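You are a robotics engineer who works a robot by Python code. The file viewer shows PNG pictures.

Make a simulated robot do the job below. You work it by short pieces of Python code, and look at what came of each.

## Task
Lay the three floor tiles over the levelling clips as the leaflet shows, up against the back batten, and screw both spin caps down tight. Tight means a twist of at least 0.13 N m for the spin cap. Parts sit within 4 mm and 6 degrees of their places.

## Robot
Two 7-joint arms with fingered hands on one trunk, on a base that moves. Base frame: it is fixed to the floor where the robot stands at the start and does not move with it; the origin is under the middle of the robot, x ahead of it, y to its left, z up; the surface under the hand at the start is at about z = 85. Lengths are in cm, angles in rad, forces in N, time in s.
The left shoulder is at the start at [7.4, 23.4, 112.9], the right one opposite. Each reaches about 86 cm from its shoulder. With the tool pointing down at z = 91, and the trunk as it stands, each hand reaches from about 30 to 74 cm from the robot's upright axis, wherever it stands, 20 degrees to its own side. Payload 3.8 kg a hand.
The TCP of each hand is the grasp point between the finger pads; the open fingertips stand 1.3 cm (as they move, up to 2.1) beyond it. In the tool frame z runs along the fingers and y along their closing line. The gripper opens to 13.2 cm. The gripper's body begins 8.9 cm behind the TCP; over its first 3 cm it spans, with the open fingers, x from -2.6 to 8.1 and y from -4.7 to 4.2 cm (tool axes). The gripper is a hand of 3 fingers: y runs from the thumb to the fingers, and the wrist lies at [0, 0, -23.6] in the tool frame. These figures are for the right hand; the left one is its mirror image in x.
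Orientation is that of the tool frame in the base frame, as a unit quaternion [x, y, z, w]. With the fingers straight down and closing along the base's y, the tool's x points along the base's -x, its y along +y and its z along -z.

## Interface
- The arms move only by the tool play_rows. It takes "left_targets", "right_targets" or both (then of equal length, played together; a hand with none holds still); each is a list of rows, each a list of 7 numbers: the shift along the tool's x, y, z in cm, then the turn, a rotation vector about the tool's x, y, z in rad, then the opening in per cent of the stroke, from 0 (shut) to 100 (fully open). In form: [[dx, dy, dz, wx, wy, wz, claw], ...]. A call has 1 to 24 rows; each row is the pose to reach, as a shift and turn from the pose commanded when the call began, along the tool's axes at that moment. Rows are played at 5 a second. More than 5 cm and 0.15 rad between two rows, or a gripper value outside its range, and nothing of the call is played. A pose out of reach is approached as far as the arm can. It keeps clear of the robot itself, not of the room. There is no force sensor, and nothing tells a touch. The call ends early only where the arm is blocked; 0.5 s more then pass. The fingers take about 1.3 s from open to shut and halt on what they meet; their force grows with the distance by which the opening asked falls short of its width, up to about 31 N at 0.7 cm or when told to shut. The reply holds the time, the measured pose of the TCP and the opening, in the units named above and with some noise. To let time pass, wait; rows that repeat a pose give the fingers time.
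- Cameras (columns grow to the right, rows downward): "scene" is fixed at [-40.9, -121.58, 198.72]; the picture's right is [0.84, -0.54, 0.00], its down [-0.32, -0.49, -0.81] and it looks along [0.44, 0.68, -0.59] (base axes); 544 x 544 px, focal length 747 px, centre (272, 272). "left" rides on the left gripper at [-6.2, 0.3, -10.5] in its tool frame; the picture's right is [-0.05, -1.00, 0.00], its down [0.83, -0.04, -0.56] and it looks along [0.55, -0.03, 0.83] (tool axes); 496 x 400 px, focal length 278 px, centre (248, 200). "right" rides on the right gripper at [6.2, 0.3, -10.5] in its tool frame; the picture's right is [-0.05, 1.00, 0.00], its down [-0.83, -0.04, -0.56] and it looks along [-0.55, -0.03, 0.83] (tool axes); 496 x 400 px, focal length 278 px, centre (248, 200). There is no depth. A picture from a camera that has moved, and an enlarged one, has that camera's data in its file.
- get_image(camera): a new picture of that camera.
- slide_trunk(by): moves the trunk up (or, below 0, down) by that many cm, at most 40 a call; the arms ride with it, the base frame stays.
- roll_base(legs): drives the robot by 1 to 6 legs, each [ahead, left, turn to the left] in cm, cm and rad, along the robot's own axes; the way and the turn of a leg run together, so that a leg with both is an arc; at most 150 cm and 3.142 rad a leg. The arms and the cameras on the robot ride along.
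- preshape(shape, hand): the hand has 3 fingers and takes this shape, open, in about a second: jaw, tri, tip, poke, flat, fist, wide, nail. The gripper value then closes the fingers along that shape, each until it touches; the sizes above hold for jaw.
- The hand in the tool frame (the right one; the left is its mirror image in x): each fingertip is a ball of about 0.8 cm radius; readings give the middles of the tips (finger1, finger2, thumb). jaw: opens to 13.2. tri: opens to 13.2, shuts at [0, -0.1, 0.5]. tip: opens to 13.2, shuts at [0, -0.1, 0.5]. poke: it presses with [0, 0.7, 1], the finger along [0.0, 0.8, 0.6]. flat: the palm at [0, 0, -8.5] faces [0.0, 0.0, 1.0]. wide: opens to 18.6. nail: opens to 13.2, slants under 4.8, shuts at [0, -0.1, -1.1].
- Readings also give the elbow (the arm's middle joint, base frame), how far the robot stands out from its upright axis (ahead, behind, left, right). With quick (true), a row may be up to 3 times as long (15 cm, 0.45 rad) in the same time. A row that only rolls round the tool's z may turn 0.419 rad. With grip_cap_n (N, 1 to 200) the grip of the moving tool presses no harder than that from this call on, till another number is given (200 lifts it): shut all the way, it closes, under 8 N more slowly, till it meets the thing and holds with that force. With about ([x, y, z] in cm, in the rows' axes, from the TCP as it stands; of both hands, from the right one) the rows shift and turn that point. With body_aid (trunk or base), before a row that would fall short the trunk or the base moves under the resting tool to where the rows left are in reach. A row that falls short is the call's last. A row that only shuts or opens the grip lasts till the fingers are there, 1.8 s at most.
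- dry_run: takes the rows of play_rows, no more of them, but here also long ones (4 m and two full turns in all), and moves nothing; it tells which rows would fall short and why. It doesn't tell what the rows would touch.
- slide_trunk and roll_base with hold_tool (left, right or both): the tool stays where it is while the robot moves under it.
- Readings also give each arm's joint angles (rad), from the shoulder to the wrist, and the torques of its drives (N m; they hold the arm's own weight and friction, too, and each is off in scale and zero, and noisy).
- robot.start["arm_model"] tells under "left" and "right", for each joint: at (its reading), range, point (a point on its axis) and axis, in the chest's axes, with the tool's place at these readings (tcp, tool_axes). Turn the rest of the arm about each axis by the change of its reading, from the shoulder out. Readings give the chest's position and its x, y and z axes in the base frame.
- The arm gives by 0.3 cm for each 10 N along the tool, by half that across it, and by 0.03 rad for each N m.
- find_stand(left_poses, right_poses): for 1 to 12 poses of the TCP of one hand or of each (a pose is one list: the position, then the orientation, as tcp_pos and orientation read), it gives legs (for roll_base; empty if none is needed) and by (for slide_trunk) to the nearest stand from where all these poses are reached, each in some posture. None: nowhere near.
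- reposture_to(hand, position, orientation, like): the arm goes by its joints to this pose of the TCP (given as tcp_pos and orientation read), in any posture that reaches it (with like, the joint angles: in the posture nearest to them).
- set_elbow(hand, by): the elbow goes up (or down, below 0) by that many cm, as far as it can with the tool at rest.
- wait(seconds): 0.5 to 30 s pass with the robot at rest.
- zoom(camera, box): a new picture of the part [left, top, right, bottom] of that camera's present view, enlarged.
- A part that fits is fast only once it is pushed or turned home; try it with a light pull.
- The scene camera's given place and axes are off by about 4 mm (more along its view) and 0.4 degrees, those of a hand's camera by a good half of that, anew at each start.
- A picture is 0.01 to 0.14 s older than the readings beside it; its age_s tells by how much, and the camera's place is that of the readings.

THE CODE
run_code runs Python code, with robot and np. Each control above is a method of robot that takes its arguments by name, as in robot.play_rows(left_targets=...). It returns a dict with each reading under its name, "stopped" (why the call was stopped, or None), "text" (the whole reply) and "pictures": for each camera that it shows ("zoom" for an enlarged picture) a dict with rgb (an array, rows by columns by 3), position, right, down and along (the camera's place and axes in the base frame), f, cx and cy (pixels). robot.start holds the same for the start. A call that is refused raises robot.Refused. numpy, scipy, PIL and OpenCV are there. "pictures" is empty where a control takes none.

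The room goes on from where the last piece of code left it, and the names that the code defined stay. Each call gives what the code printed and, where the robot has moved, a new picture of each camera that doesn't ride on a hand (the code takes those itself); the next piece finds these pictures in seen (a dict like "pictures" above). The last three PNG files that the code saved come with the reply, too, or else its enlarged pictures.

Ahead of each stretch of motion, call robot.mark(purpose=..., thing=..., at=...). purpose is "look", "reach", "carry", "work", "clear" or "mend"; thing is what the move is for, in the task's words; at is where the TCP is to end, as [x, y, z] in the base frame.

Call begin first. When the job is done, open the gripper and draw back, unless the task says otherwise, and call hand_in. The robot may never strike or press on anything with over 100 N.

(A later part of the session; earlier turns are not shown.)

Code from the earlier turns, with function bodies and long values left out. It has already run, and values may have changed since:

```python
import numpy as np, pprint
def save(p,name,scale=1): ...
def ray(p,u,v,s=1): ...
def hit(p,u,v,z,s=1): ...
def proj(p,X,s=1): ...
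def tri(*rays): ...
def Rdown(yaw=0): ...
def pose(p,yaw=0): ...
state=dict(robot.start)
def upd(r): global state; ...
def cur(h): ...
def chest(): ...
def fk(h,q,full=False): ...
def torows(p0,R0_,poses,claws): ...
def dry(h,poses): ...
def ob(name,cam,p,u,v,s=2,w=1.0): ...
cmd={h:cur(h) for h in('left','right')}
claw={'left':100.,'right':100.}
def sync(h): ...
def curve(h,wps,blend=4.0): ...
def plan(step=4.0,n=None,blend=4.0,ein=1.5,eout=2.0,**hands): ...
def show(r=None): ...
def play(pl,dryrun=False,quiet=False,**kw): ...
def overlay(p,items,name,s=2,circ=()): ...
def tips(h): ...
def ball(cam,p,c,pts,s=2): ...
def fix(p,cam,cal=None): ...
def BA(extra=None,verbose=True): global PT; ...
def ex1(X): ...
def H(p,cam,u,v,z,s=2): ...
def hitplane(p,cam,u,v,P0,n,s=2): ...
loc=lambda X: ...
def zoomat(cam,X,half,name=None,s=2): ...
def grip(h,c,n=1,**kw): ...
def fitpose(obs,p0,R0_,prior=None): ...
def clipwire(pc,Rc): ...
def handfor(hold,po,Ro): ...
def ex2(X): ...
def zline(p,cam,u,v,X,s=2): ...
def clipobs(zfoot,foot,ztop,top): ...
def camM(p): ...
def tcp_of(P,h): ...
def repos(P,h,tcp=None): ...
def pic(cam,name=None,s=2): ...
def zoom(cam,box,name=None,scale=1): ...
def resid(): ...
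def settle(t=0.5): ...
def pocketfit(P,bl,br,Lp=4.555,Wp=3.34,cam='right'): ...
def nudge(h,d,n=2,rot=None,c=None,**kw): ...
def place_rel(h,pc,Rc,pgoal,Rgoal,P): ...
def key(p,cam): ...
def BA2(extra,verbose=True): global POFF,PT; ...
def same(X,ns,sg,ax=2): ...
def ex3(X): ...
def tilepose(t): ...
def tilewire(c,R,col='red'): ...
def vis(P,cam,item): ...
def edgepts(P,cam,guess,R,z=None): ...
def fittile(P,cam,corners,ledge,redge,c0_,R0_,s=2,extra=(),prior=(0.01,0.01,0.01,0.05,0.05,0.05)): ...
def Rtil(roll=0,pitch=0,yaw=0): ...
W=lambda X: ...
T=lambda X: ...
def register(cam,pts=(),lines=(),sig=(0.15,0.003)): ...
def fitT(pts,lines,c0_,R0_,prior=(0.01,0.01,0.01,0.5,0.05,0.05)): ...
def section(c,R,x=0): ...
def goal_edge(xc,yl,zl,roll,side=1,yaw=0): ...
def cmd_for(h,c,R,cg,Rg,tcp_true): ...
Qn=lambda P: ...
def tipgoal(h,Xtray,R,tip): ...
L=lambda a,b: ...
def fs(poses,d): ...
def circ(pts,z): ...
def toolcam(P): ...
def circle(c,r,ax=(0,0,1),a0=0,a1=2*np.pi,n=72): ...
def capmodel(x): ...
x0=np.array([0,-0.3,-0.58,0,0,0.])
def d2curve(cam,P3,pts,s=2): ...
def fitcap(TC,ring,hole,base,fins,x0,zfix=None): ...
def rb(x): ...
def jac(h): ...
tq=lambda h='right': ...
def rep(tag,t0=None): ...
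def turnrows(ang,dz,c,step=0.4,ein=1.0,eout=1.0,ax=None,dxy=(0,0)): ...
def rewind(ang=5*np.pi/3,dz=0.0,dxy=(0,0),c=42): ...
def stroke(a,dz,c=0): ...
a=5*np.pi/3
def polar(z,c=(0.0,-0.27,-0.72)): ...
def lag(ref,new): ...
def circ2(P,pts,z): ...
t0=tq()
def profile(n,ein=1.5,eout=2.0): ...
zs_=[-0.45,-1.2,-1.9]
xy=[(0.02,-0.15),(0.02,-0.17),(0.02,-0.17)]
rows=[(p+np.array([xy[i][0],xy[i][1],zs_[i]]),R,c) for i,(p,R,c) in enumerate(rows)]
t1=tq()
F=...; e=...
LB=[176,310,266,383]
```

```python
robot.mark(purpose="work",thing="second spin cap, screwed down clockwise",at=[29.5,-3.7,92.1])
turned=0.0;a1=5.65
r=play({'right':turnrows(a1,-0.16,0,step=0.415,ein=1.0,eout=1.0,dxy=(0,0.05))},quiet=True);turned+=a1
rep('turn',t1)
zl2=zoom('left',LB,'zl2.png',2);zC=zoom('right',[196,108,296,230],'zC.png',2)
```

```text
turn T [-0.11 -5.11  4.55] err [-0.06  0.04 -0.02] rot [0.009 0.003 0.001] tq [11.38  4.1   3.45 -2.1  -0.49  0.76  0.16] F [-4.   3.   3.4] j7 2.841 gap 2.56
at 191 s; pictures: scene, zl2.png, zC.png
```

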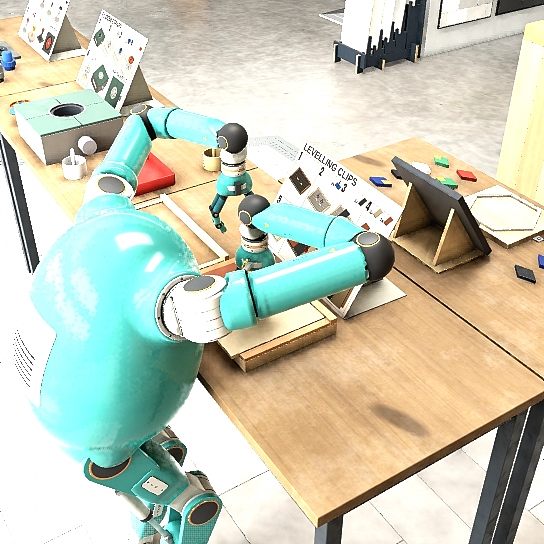

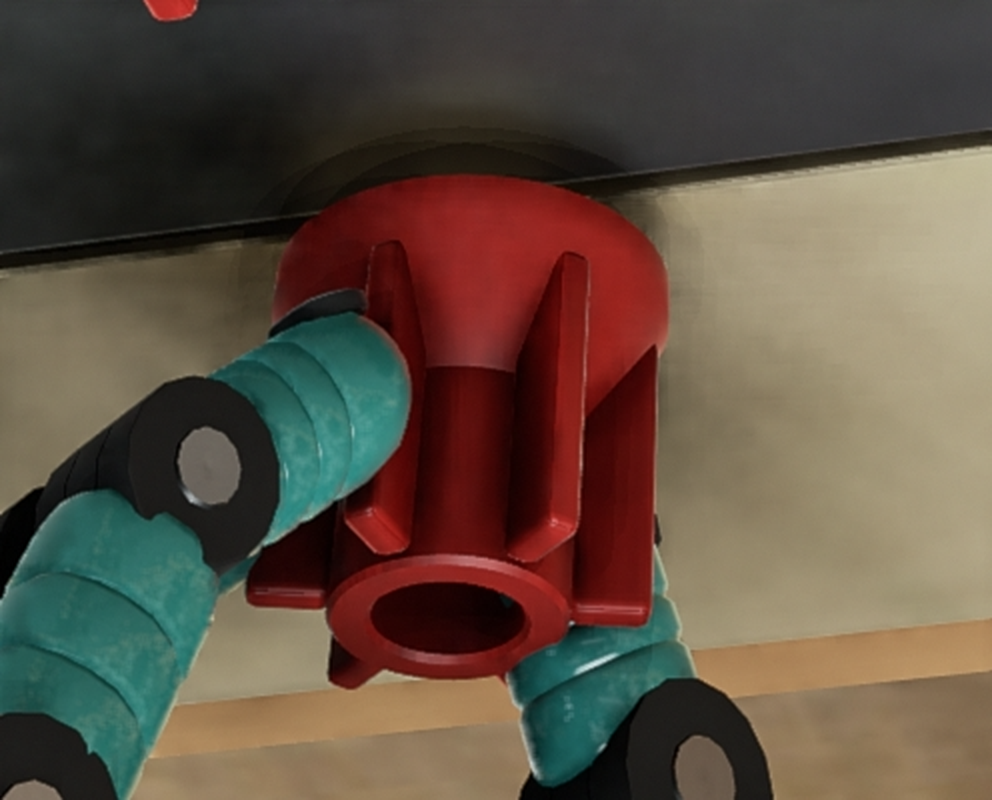

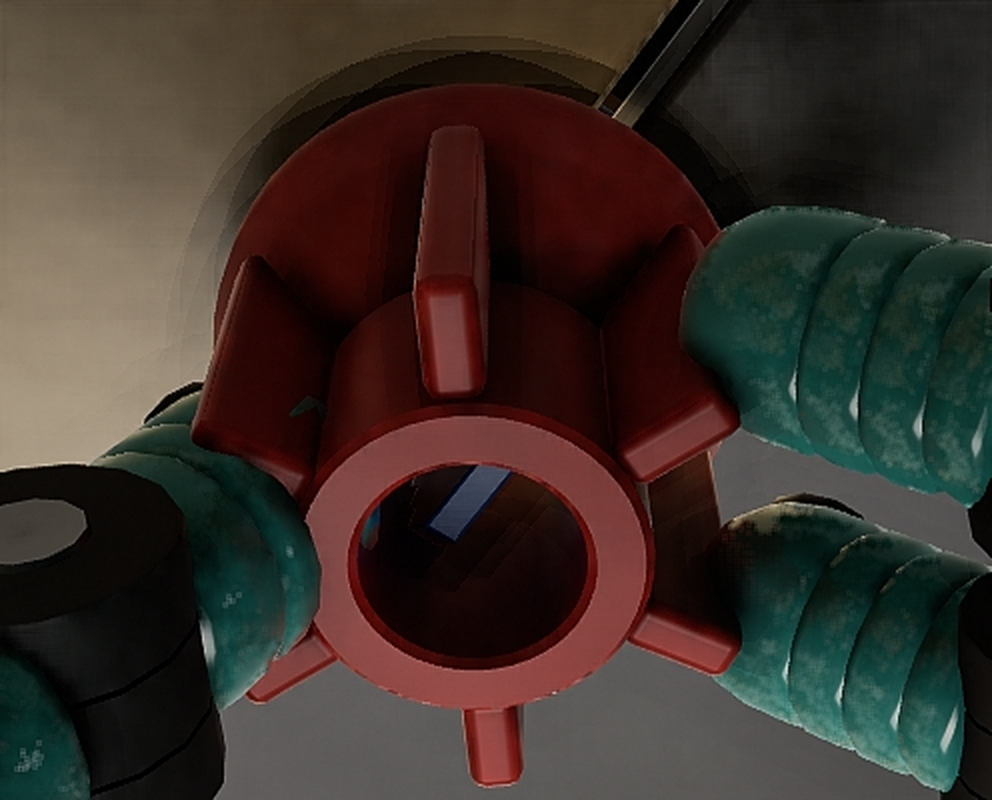

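```python
print(state['right_fingertips'])
capax=np.array([0.0,-0.25,0.0])
r=rewind(dz=-0.1,dxy=(0.02,0.0))
rep('back');tfree=tq()
zl2=zoom('left',LB,'zl2.png',2);zC=zoom('right',[196,108,296,230],'zC.png',2)
```

```text
[[1.18, 1.84, 0.44], [-1.23, 2.03, 0.5], [0.02, -1.85, 0.31]]
back T [ 0.28 -5.11  4.38] err [ 0.06  0.01 -0.09] rot [-0.    -0.     0.004] tq [11.81  3.62  5.35 -1.02 -0.06 -0.15  0.13] F [0. 0. 0.] j7 -2.382 gap 5.54
at 195 s; pictures: scene, zl2.png, zC.png
```

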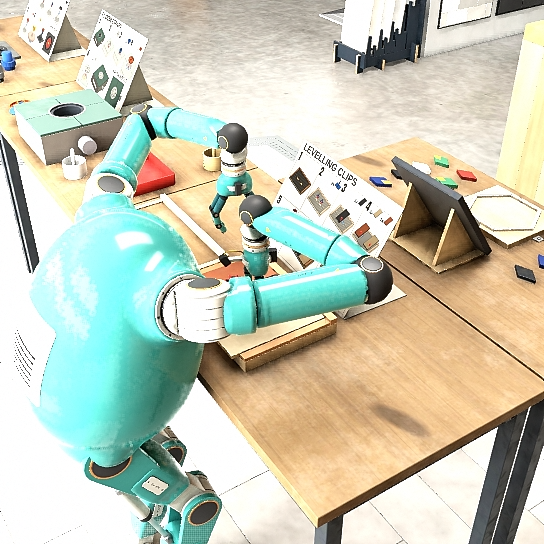

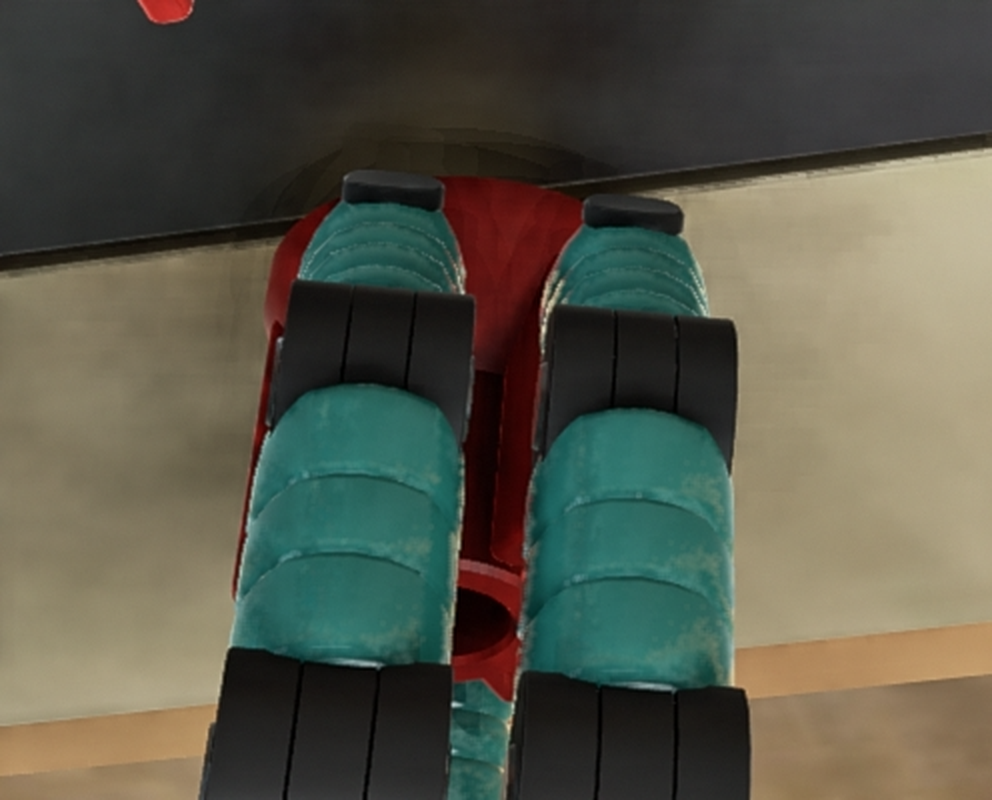

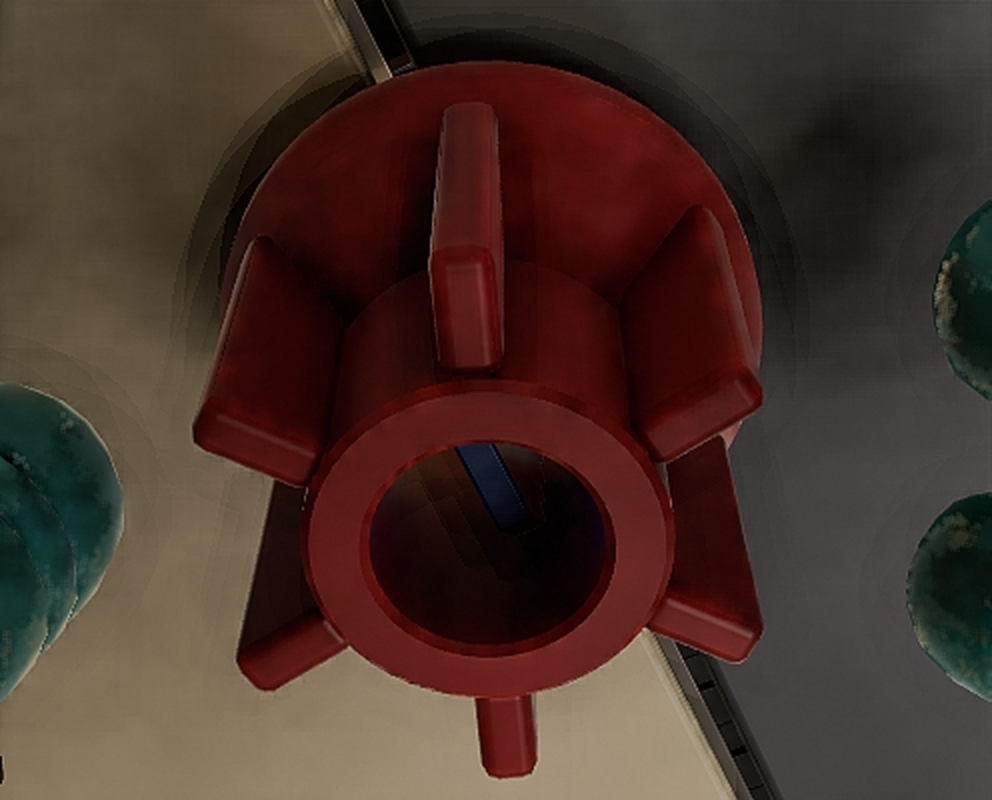

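```python
xC,e=fitcap(toolcam(zC),[(302,535),(675,530),(495,697),(485,379)],[(360,545),(617,543),(490,658)],[(492,61),(221,315),(763,305)],{0:(465,248),1:(750,387),2:(748,648),3:(510,777),4:(252,677),5:(205,425)},x0);print(xC,e)
axis_c=zC['tcp']+zC['R'].apply(xC[:3]);print('cap top in tray',T(axis_c),'cmd axis',T(cmd['right'][0]+cmd['right'][1].apply(capax)))
def stroke(a,dz,c=0,shift=(0,0,0),**kw):
    p0,R0=cmd['right'];p0=p0+np.array(shift);old=cmd['right'];cmd['right']=(p0,R0)
    rows=[(p0,R0,c)]+turnrows(a,dz,c,step=0.415,ein=0,eout=1.0);cmd['right']=old
    if np.any(shift): rows=[(p0,R0,claw['right'])]+rows
    return play({'right':rows},quiet=True,**kw)
sh=zC['R'].apply([xC[0]-0.03,xC[1]+0.25,0])*0.8;sh[2]=0;print(sh)
r=stroke(a,-0.25,shift=sh);turned+=a
rep('turn',tfree);print(state['right_fingertips'])
zl2=zoom('left',LB,'zl2.png',2);zC=zoom('right',[196,108,296,230],'zC.png',2)
```

```text
[ 0.226 -0.215 -0.922 -0.002  0.009 -0.017] 3.0654209903813583
cap top in tray [-0.008 -5.229  5.302] cmd axis [ 0.128 -5.351  4.47 ]
[-0.136  0.083  0.   ]
turn T [-0.11 -5.18  4.12] err [ 0.05 -0.11 -0.1 ] rot [ 0.003 -0.001  0.006] tq [11.63  3.53  5.42 -1.2   0.02  0.14  0.13] F [-0.2  0.1  0.2] j7 2.847 gap 2.43
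[[1.15, 2.08, 0.52], [-1.2, 2.05, 0.46], [0.01, -1.9, 0.42]]
at 200 s; pictures: scene, zl2.png, zC.png
```

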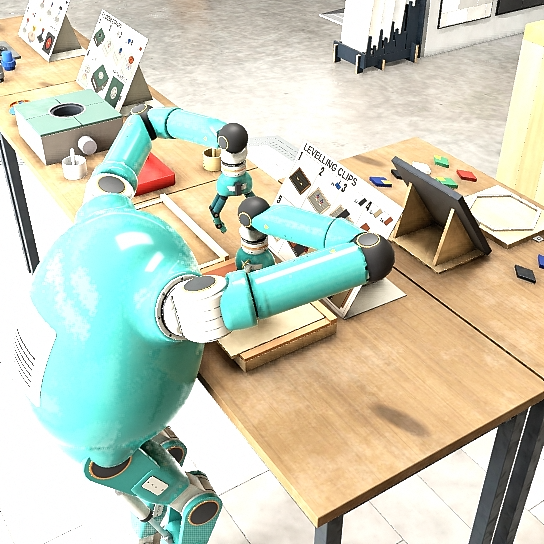

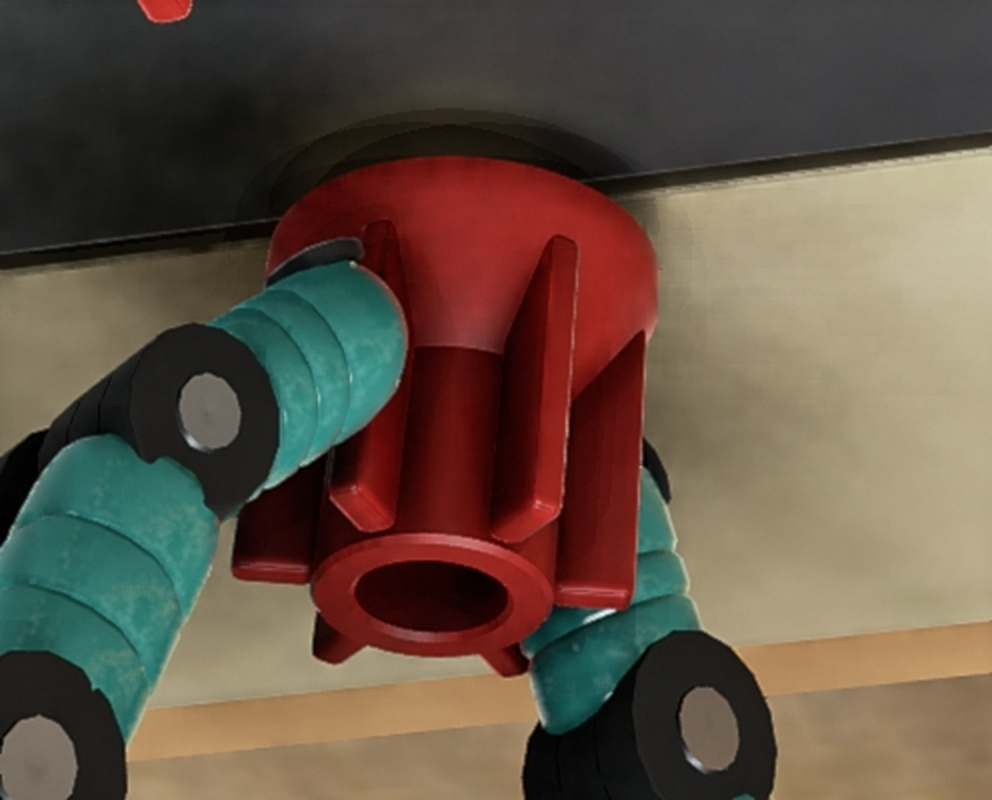

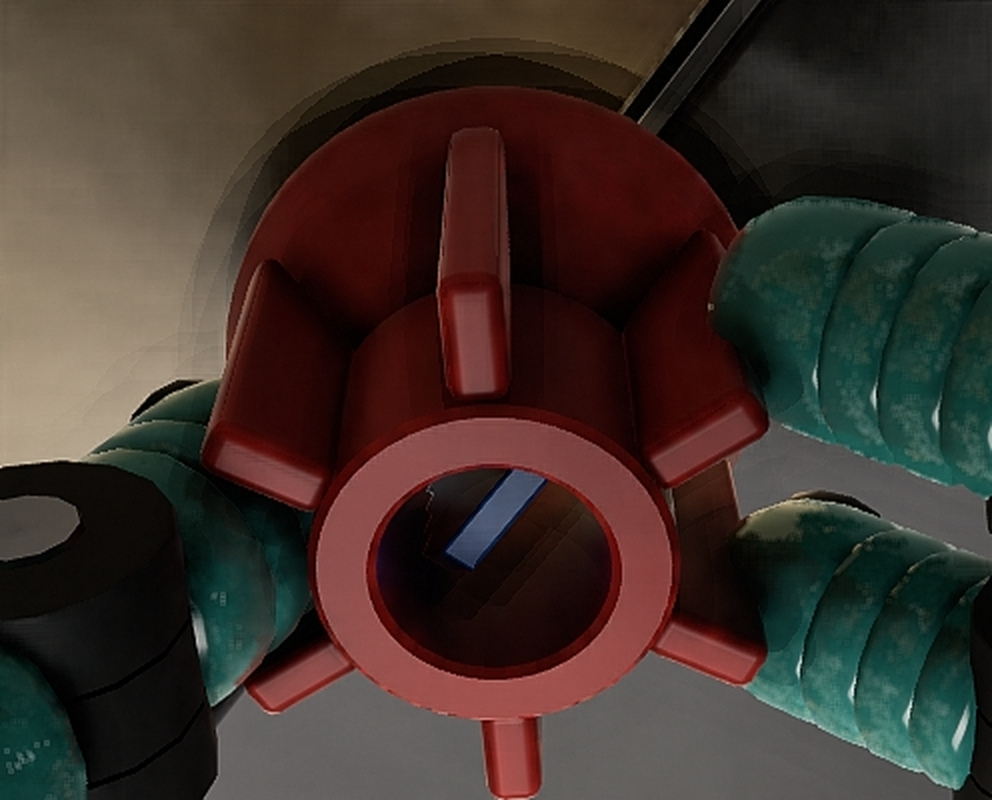

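```python
for i in range(2):
    r=rewind(dz=0.0);rep('back',tfree)
    r=stroke(a,-0.25);turned+=a
    rep('turn',tfree)
    if i==0: zB=zoom('right',[196,108,296,230],'zB.png',2)
    if tq()[6]>0.27 or r['stopped']: break
zl2=zoom('left',LB,'zl2.png',2);zC=zoom('right',[196,108,296,230],'zC.png',2)
print(turned)
```

```text
back T [ 0.24 -5.14  4.22] err [ 0.15 -0.11  0.  ] rot [ 0.001 -0.004  0.004] tq [11.41  2.81  4.85 -1.23 -0.22 -0.25  0.12] F [-0.  -1.8  2.8] j7 -2.379 gap 5.53
turn T [-0.   -5.06  3.81] err [ 0.16  0.01 -0.16] rot [ 0.005 -0.007 -0.003] tq [10.21  3.27  3.94  1.02  1.66  0.56  0.14] F [5.3 4.9 0.8] j7 2.855 gap 2.03
back T [-0.07 -5.17  3.89] err [-0.16 -0.14 -0.08] rot [-0.002  0.002  0.004] tq [11.66  2.53  5.34 -1.08 -0.06 -0.12  0.1 ] F [ 0.9 -1.8  1. ] j7 -2.374 gap 5.65
turn T [ 0.18 -5.    3.55] err [ 0.34  0.07 -0.17] rot [ 0.003 -0.009 -0.001] tq [11.01  2.2   3.98  0.8   1.48  0.06  0.19] F [5.8 2.2 0.9] j7 2.857 gap 2.08
21.357963267948968
at 218 s; pictures: scene, zB.png, zl2.png, zC.png
```

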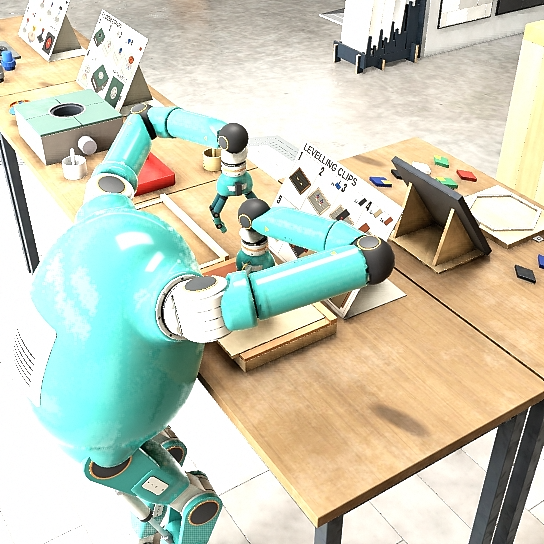

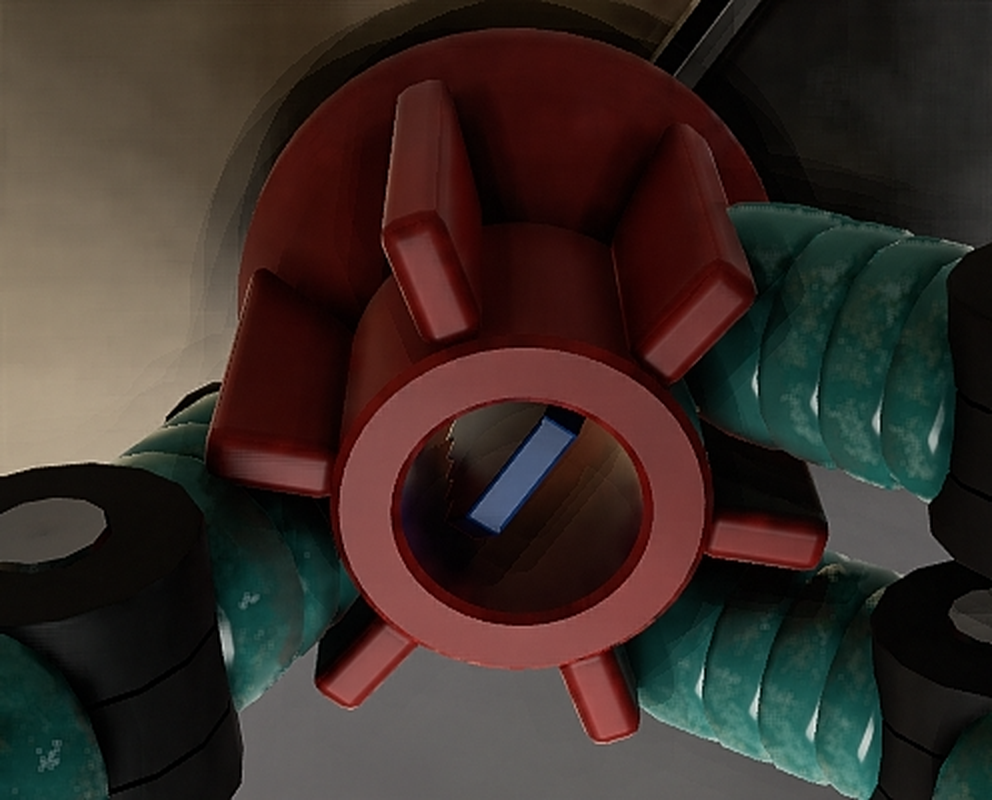

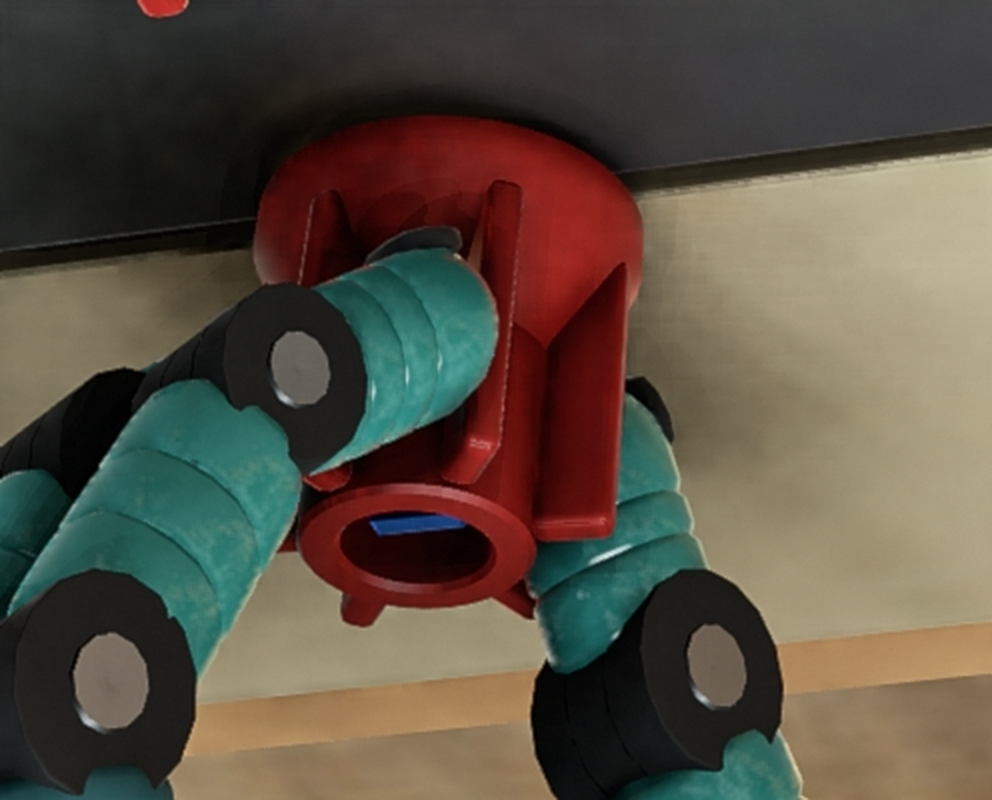

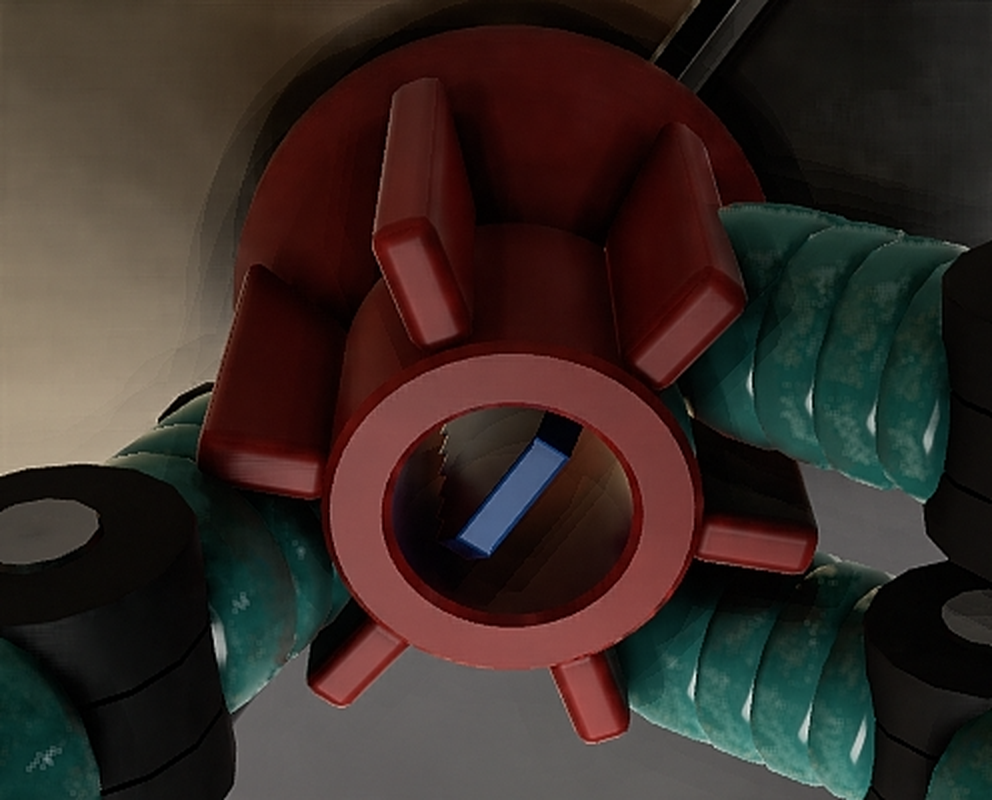

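```python
xV2,e=fitcap(toolcam(zC),[(321,510),(704,505),(515,669),(515,341)],[(382,517),(644,515),(515,628)],[(512,26),(234,300),(720,125)],{0:(403,230),1:(728,283),2:(815,548),3:(608,738),4:(325,697),5:(201,455)},np.array([0.3,-0.1,-0.9,0,0,-0.3]));print(xV2,e)
Aax=cmd['right'][0]+cmd['right'][1].apply(capax);print('axis cmd',T(Aax))
capax=np.array([0.46,-0.08,0.0])
d=Aax-(cmd['right'][0]+cmd['right'][1].apply(capax));print(d)
r=rewind(dz=0.0,dxy=d[:2]);rep('back',tfree)
zC=zoom('right',[196,96,306,226],'zC.png',2)
zg1=zoom('left',[275,245,365,335],'zg1.png',2)
zg2=zoom('left',[275,300,365,375],'zg2.png',2)
```

```text
[ 0.5   -0.045 -0.982  0.009  0.002 -0.288] 2.9365765333116176
axis cmd [-0.008 -5.267  3.72 ]
[0.466 0.153 0.   ]
Traceback (most recent call last):
  File "code141", line 5, in <module>
    r=rewind(dz=0.0,dxy=d[:2]);rep('back',tfree)
  File "code114", line 4, in rewind
    return play({'right':rows},quiet=True)
  File "code9", line 55, in play
    r=upd(robot.play_rows(**a,**kw))
          ~~~~~~~~~~~~~~~^^^^^^^^^^
Refused: row 10 steps farther than a row can; nothing moved
at 218 s; pictures: scene
```

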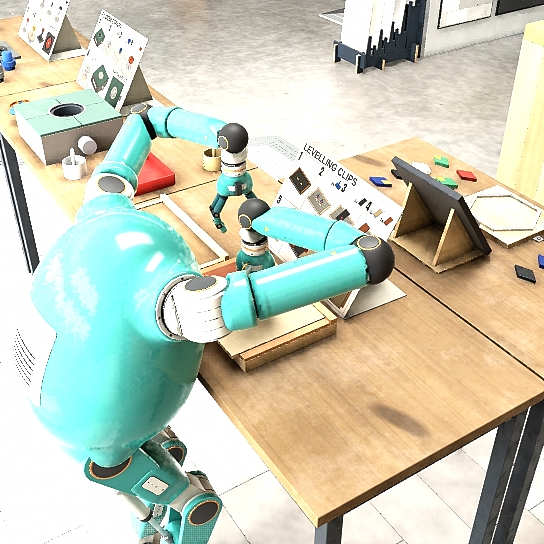

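```python
p0,R0=cmd['right'];p1=p0+np.r_[d[:2],0]
cmd['right']=(p1,R0);rows=turnrows(-5*np.pi/3,0,42,step=0.415,ein=0,eout=1.0);cmd['right']=(p0,R0)
r=play({'right':[(p0,R0,42),(p1,R0,42)]+rows},quiet=True);rep('back',tfree)
zC=zoom('right',[196,96,306,226],'zC.png',2)
zg1=zoom('left',[275,245,365,335],'zg1.png',2)
zg2=zoom('left',[275,300,365,375],'zg2.png',2)
```

```text
back T [ 0.41 -5.53  3.68] err [-0.04 -0.17 -0.04] rot [0.002 0.002 0.006] tq [11.24  3.59  5.02 -0.73 -0.23 -0.21  0.18] F [ 0.2 -0.   1.7] j7 -2.395 gap 5.73
at 222 s; pictures: scene, zC.png, zg1.png, zg2.png
```

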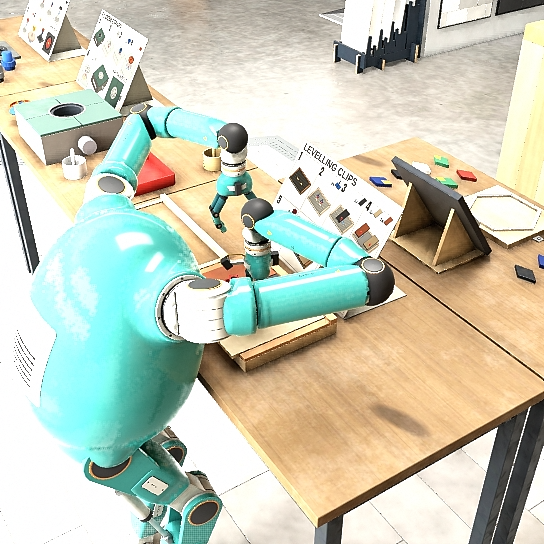

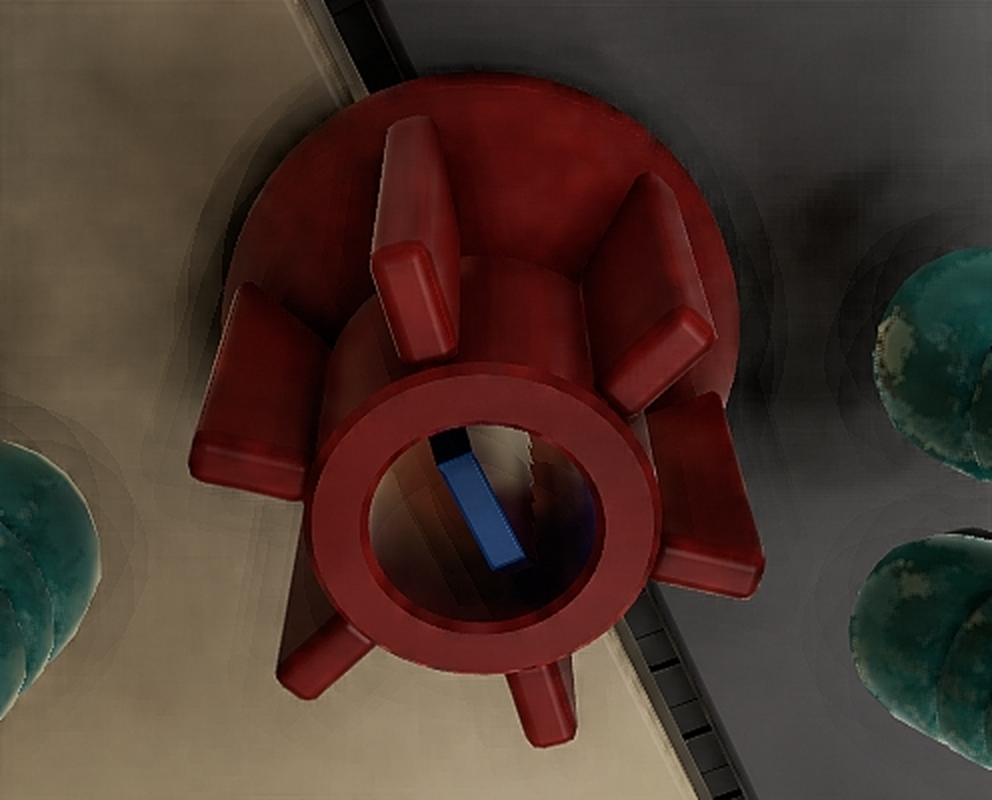

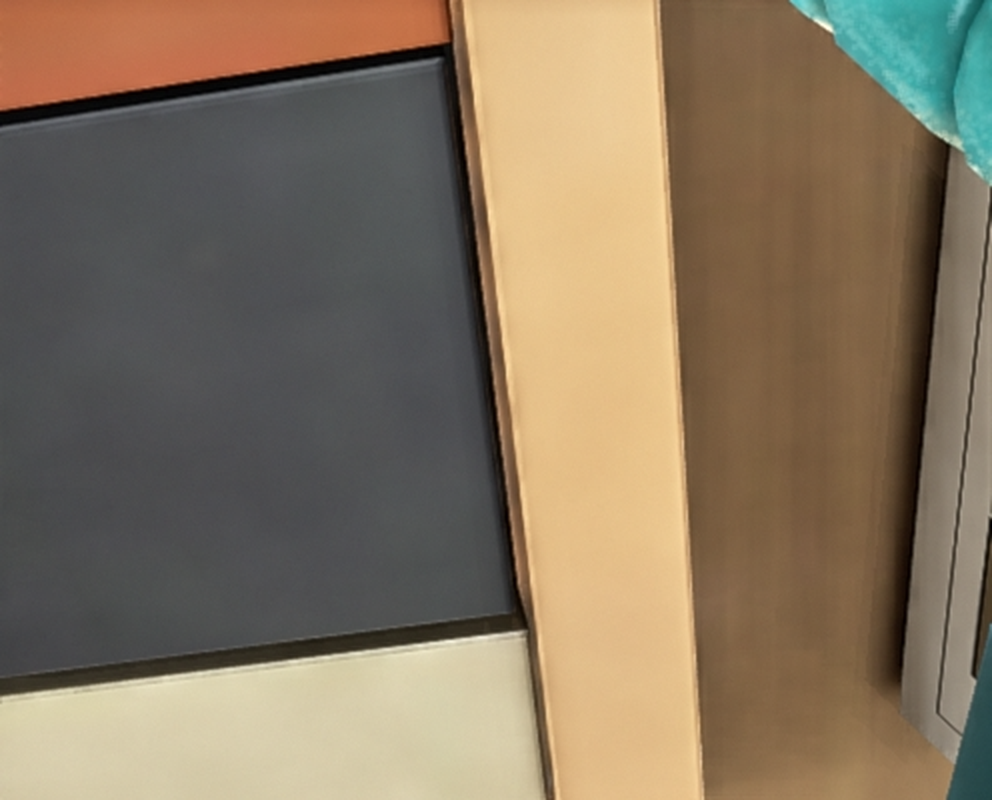

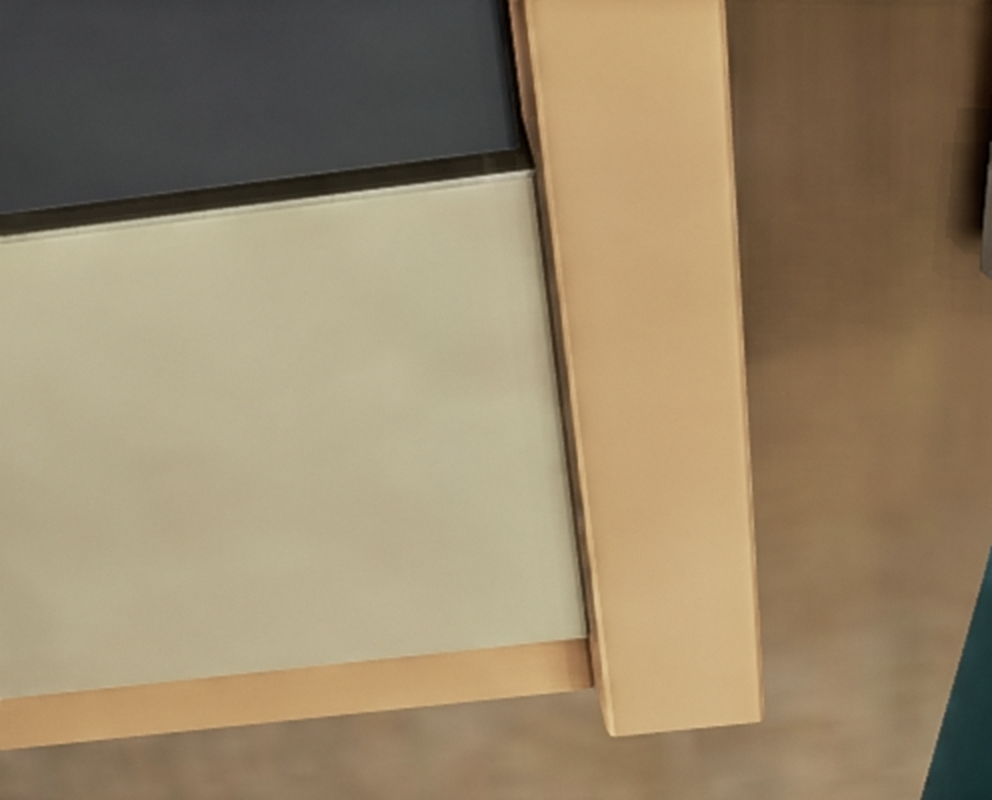

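```python
xC,e=fitcap(toolcam(zC),[(305,520),(662,515),(485,674),(485,362)],[(361,528),(606,525),(485,634)],[(480,72),(220,325),(740,315)],{0:(400,253),1:(702,325),2:(760,578),3:(555,742),4:(292,690),5:(192,457)},np.array([0.3,-0.1,-0.9,0,0,-0.3]));print(xC,e)
sh=zC['R'].apply([xC[0]-0.49,xC[1]+0.07,0])*0.7;sh[2]=0;print(sh)
if np.linalg.norm(sh)<0.06: sh=np.zeros(3)
r=stroke(3.3,-0.14,shift=sh,grip_cap_n=16);last=3.3
rep('turn',tfree)
for i in range(12):
    t7=tq()[6]
    if t7>0.385 or state['right_joint angles'][6]>2.8: break
    st=0.15 if t7<0.235 else 0.05
    r=play({'right':turnrows(st,-st*0.045,0,step=0.415,ein=0,eout=0)},quiet=True);last+=st
    rep('t%.2f'%last,tfree)
zl2=zoom('left',LB,'zl2.png',2);zC=zoom('right',[196,96,306,226],'zC.png',2)
```

```text
[ 0.668 -0.02  -0.889  0.003  0.007 -0.22 ] 2.068040246072724
[-0.104  0.078  0.   ]
turn T [-0.38 -5.07  3.49] err [ 0.17 -0.05 -0.09] rot [ 0.007 -0.004 -0.   ] tq [11.1   4.53  4.17 -0.68  0.05  0.65  0.2 ] F [-0.8  3.6  1.9] j7 0.946 gap 1.83
t3.45 T [-0.47 -4.93  3.44] err [ 0.05  0.03 -0.13] rot [ 0.001 -0.004  0.003] tq [10.98  3.83  4.83 -0.71  0.14  0.25  0.15] F [0.3 1.6 1.6] j7 1.093 gap 1.82
t3.60 T [-0.45 -4.86  3.64] err [0.03 0.04 0.07] rot [-0.001 -0.002  0.004] tq [11.86  2.77  4.68 -0.95  0.27  0.19  0.13] F [ 1. -0.  1.] j7 1.241 gap 1.78
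t3.75 T [-0.38 -4.76  3.49] err [ 0.05  0.09 -0.07] rot [ 0.001 -0.003  0.001] tq [11.67  3.74  4.71 -0.71  0.23  0.24  0.16] F [0.5 1.8 0.3] j7 1.388 gap 1.76
t3.90 T [-0.24 -4.79  3.41] err [ 0.14  0.02 -0.14] rot [-0.001 -0.002  0.007] tq [11.17  3.81  4.7  -0.42  0.15  0.08  0.13] F [0.8 1.7 1.1] j7 1.531 gap 1.85
t4.05 T [-0.21 -4.76  3.42] err [ 0.11  0.01 -0.13] rot [-0.001 -0.002  0.004] tq [11.34  3.91  4.66 -0.3   0.36  0.14  0.18] F [1.2 2.4 0.3] j7 1.682 gap 1.77
t4.20 T [-0.14 -4.76  3.45] err [ 0.11 -0.02 -0.09] rot [ 0.002 -0.001  0.005] tq [11.67  4.03  4.61 -0.45  0.26  0.32  0.28] F [ 0.7  2.7 -0.1] j7 1.829 gap 1.74
t4.25 T [-0.13 -4.76  3.45] err [ 0.1  -0.02 -0.09] rot [ 0.    -0.006  0.01 ] tq [11.6   3.89  4.42 -0.32  0.49  0.2   0.26] F [1.3 2.8 0.1] j7 1.874 gap 1.74
t4.30 T [-0.09 -4.77  3.44] err [ 0.12 -0.04 -0.1 ] rot [ 0.003 -0.003  0.01 ] tq [10.57  4.08  3.76 -0.92  0.3   0.55  0.29] F [-0.5  2.8  4. ] j7 1.922 gap 1.74
t4.35 T [-0.07 -4.68  3.4 ] err [ 0.11  0.05 -0.13] rot [ 0.001 -0.001  0.011] tq [10.62  3.62  3.7  -0.48  0.43  0.21  0.33] F [0.9 2.2 3.8] j7 1.97 gap 1.74
t4.40 T [-0.06 -4.68  3.4 ] err [ 0.1   0.05 -0.13] rot [ 0.001 -0.001  0.01 ] tq [10.98  2.65  3.47 -0.67  0.67  0.34  0.4 ] F [1.6 1.1 4.1] j7 2.018 gap 1.76
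at 232 s; pictures: scene, zl2.png, zC.png
```

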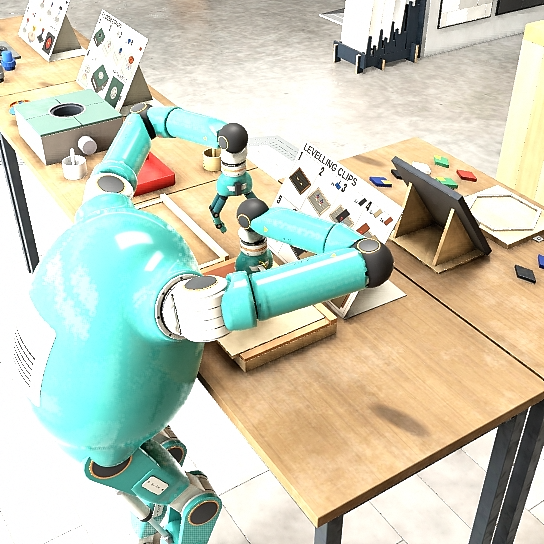

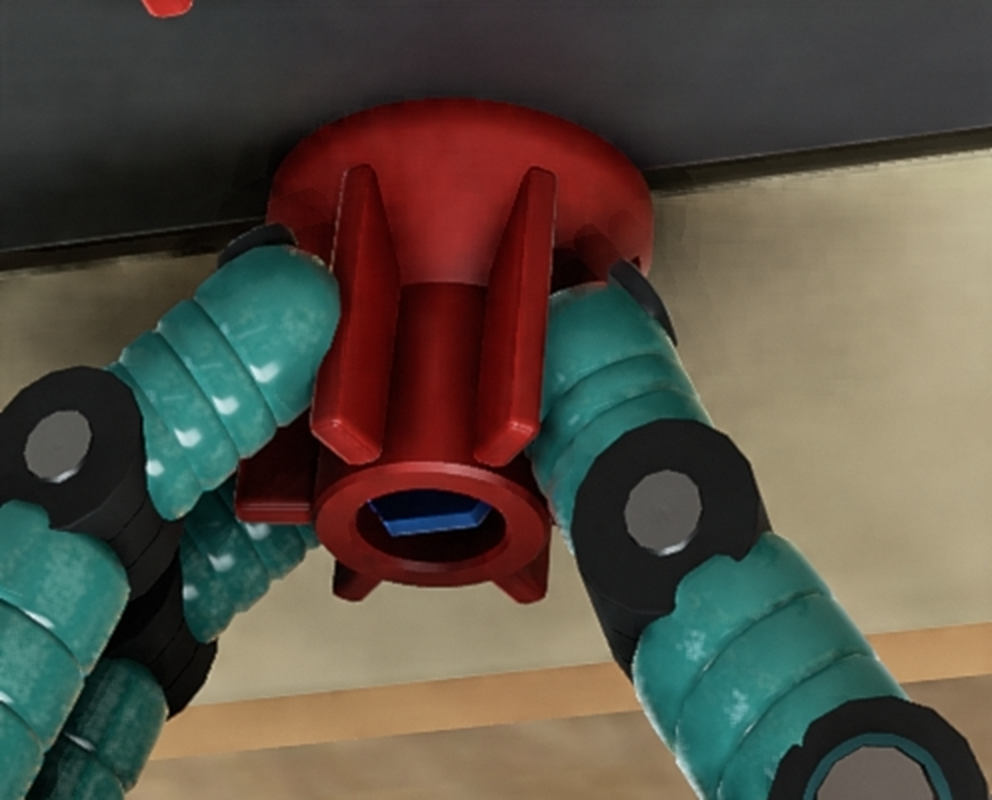

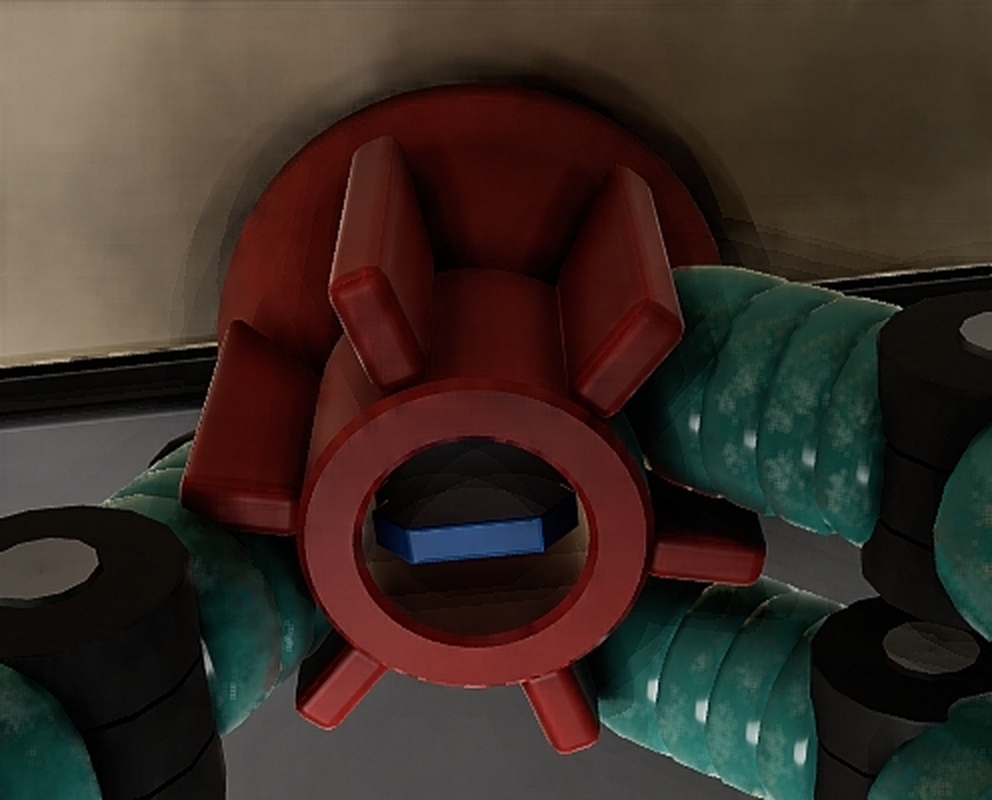

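```python
r=play({'right':turnrows(0.06,0,0,step=0.415,ein=0,eout=0)},quiet=True);last+=0.06
rep('t%.2f'%last,tfree)
zl2=zoom('left',LB,'zl2.png',2);zC=zoom('right',[196,96,306,226],'zC.png',2)
zg1=zoom('left',[275,245,365,375],'zg1.png',2)
```

```text
t4.46 T [-0.04 -4.67  3.4 ] err [ 0.09  0.05 -0.13] rot [ 0.003 -0.     0.016] tq [10.92  3.07  3.43 -0.55  0.65  0.21  0.44] F [1.4 1.7 4. ] j7 2.072 gap 1.76
at 233 s; pictures: scene, zl2.png, zC.png, zg1.png
```

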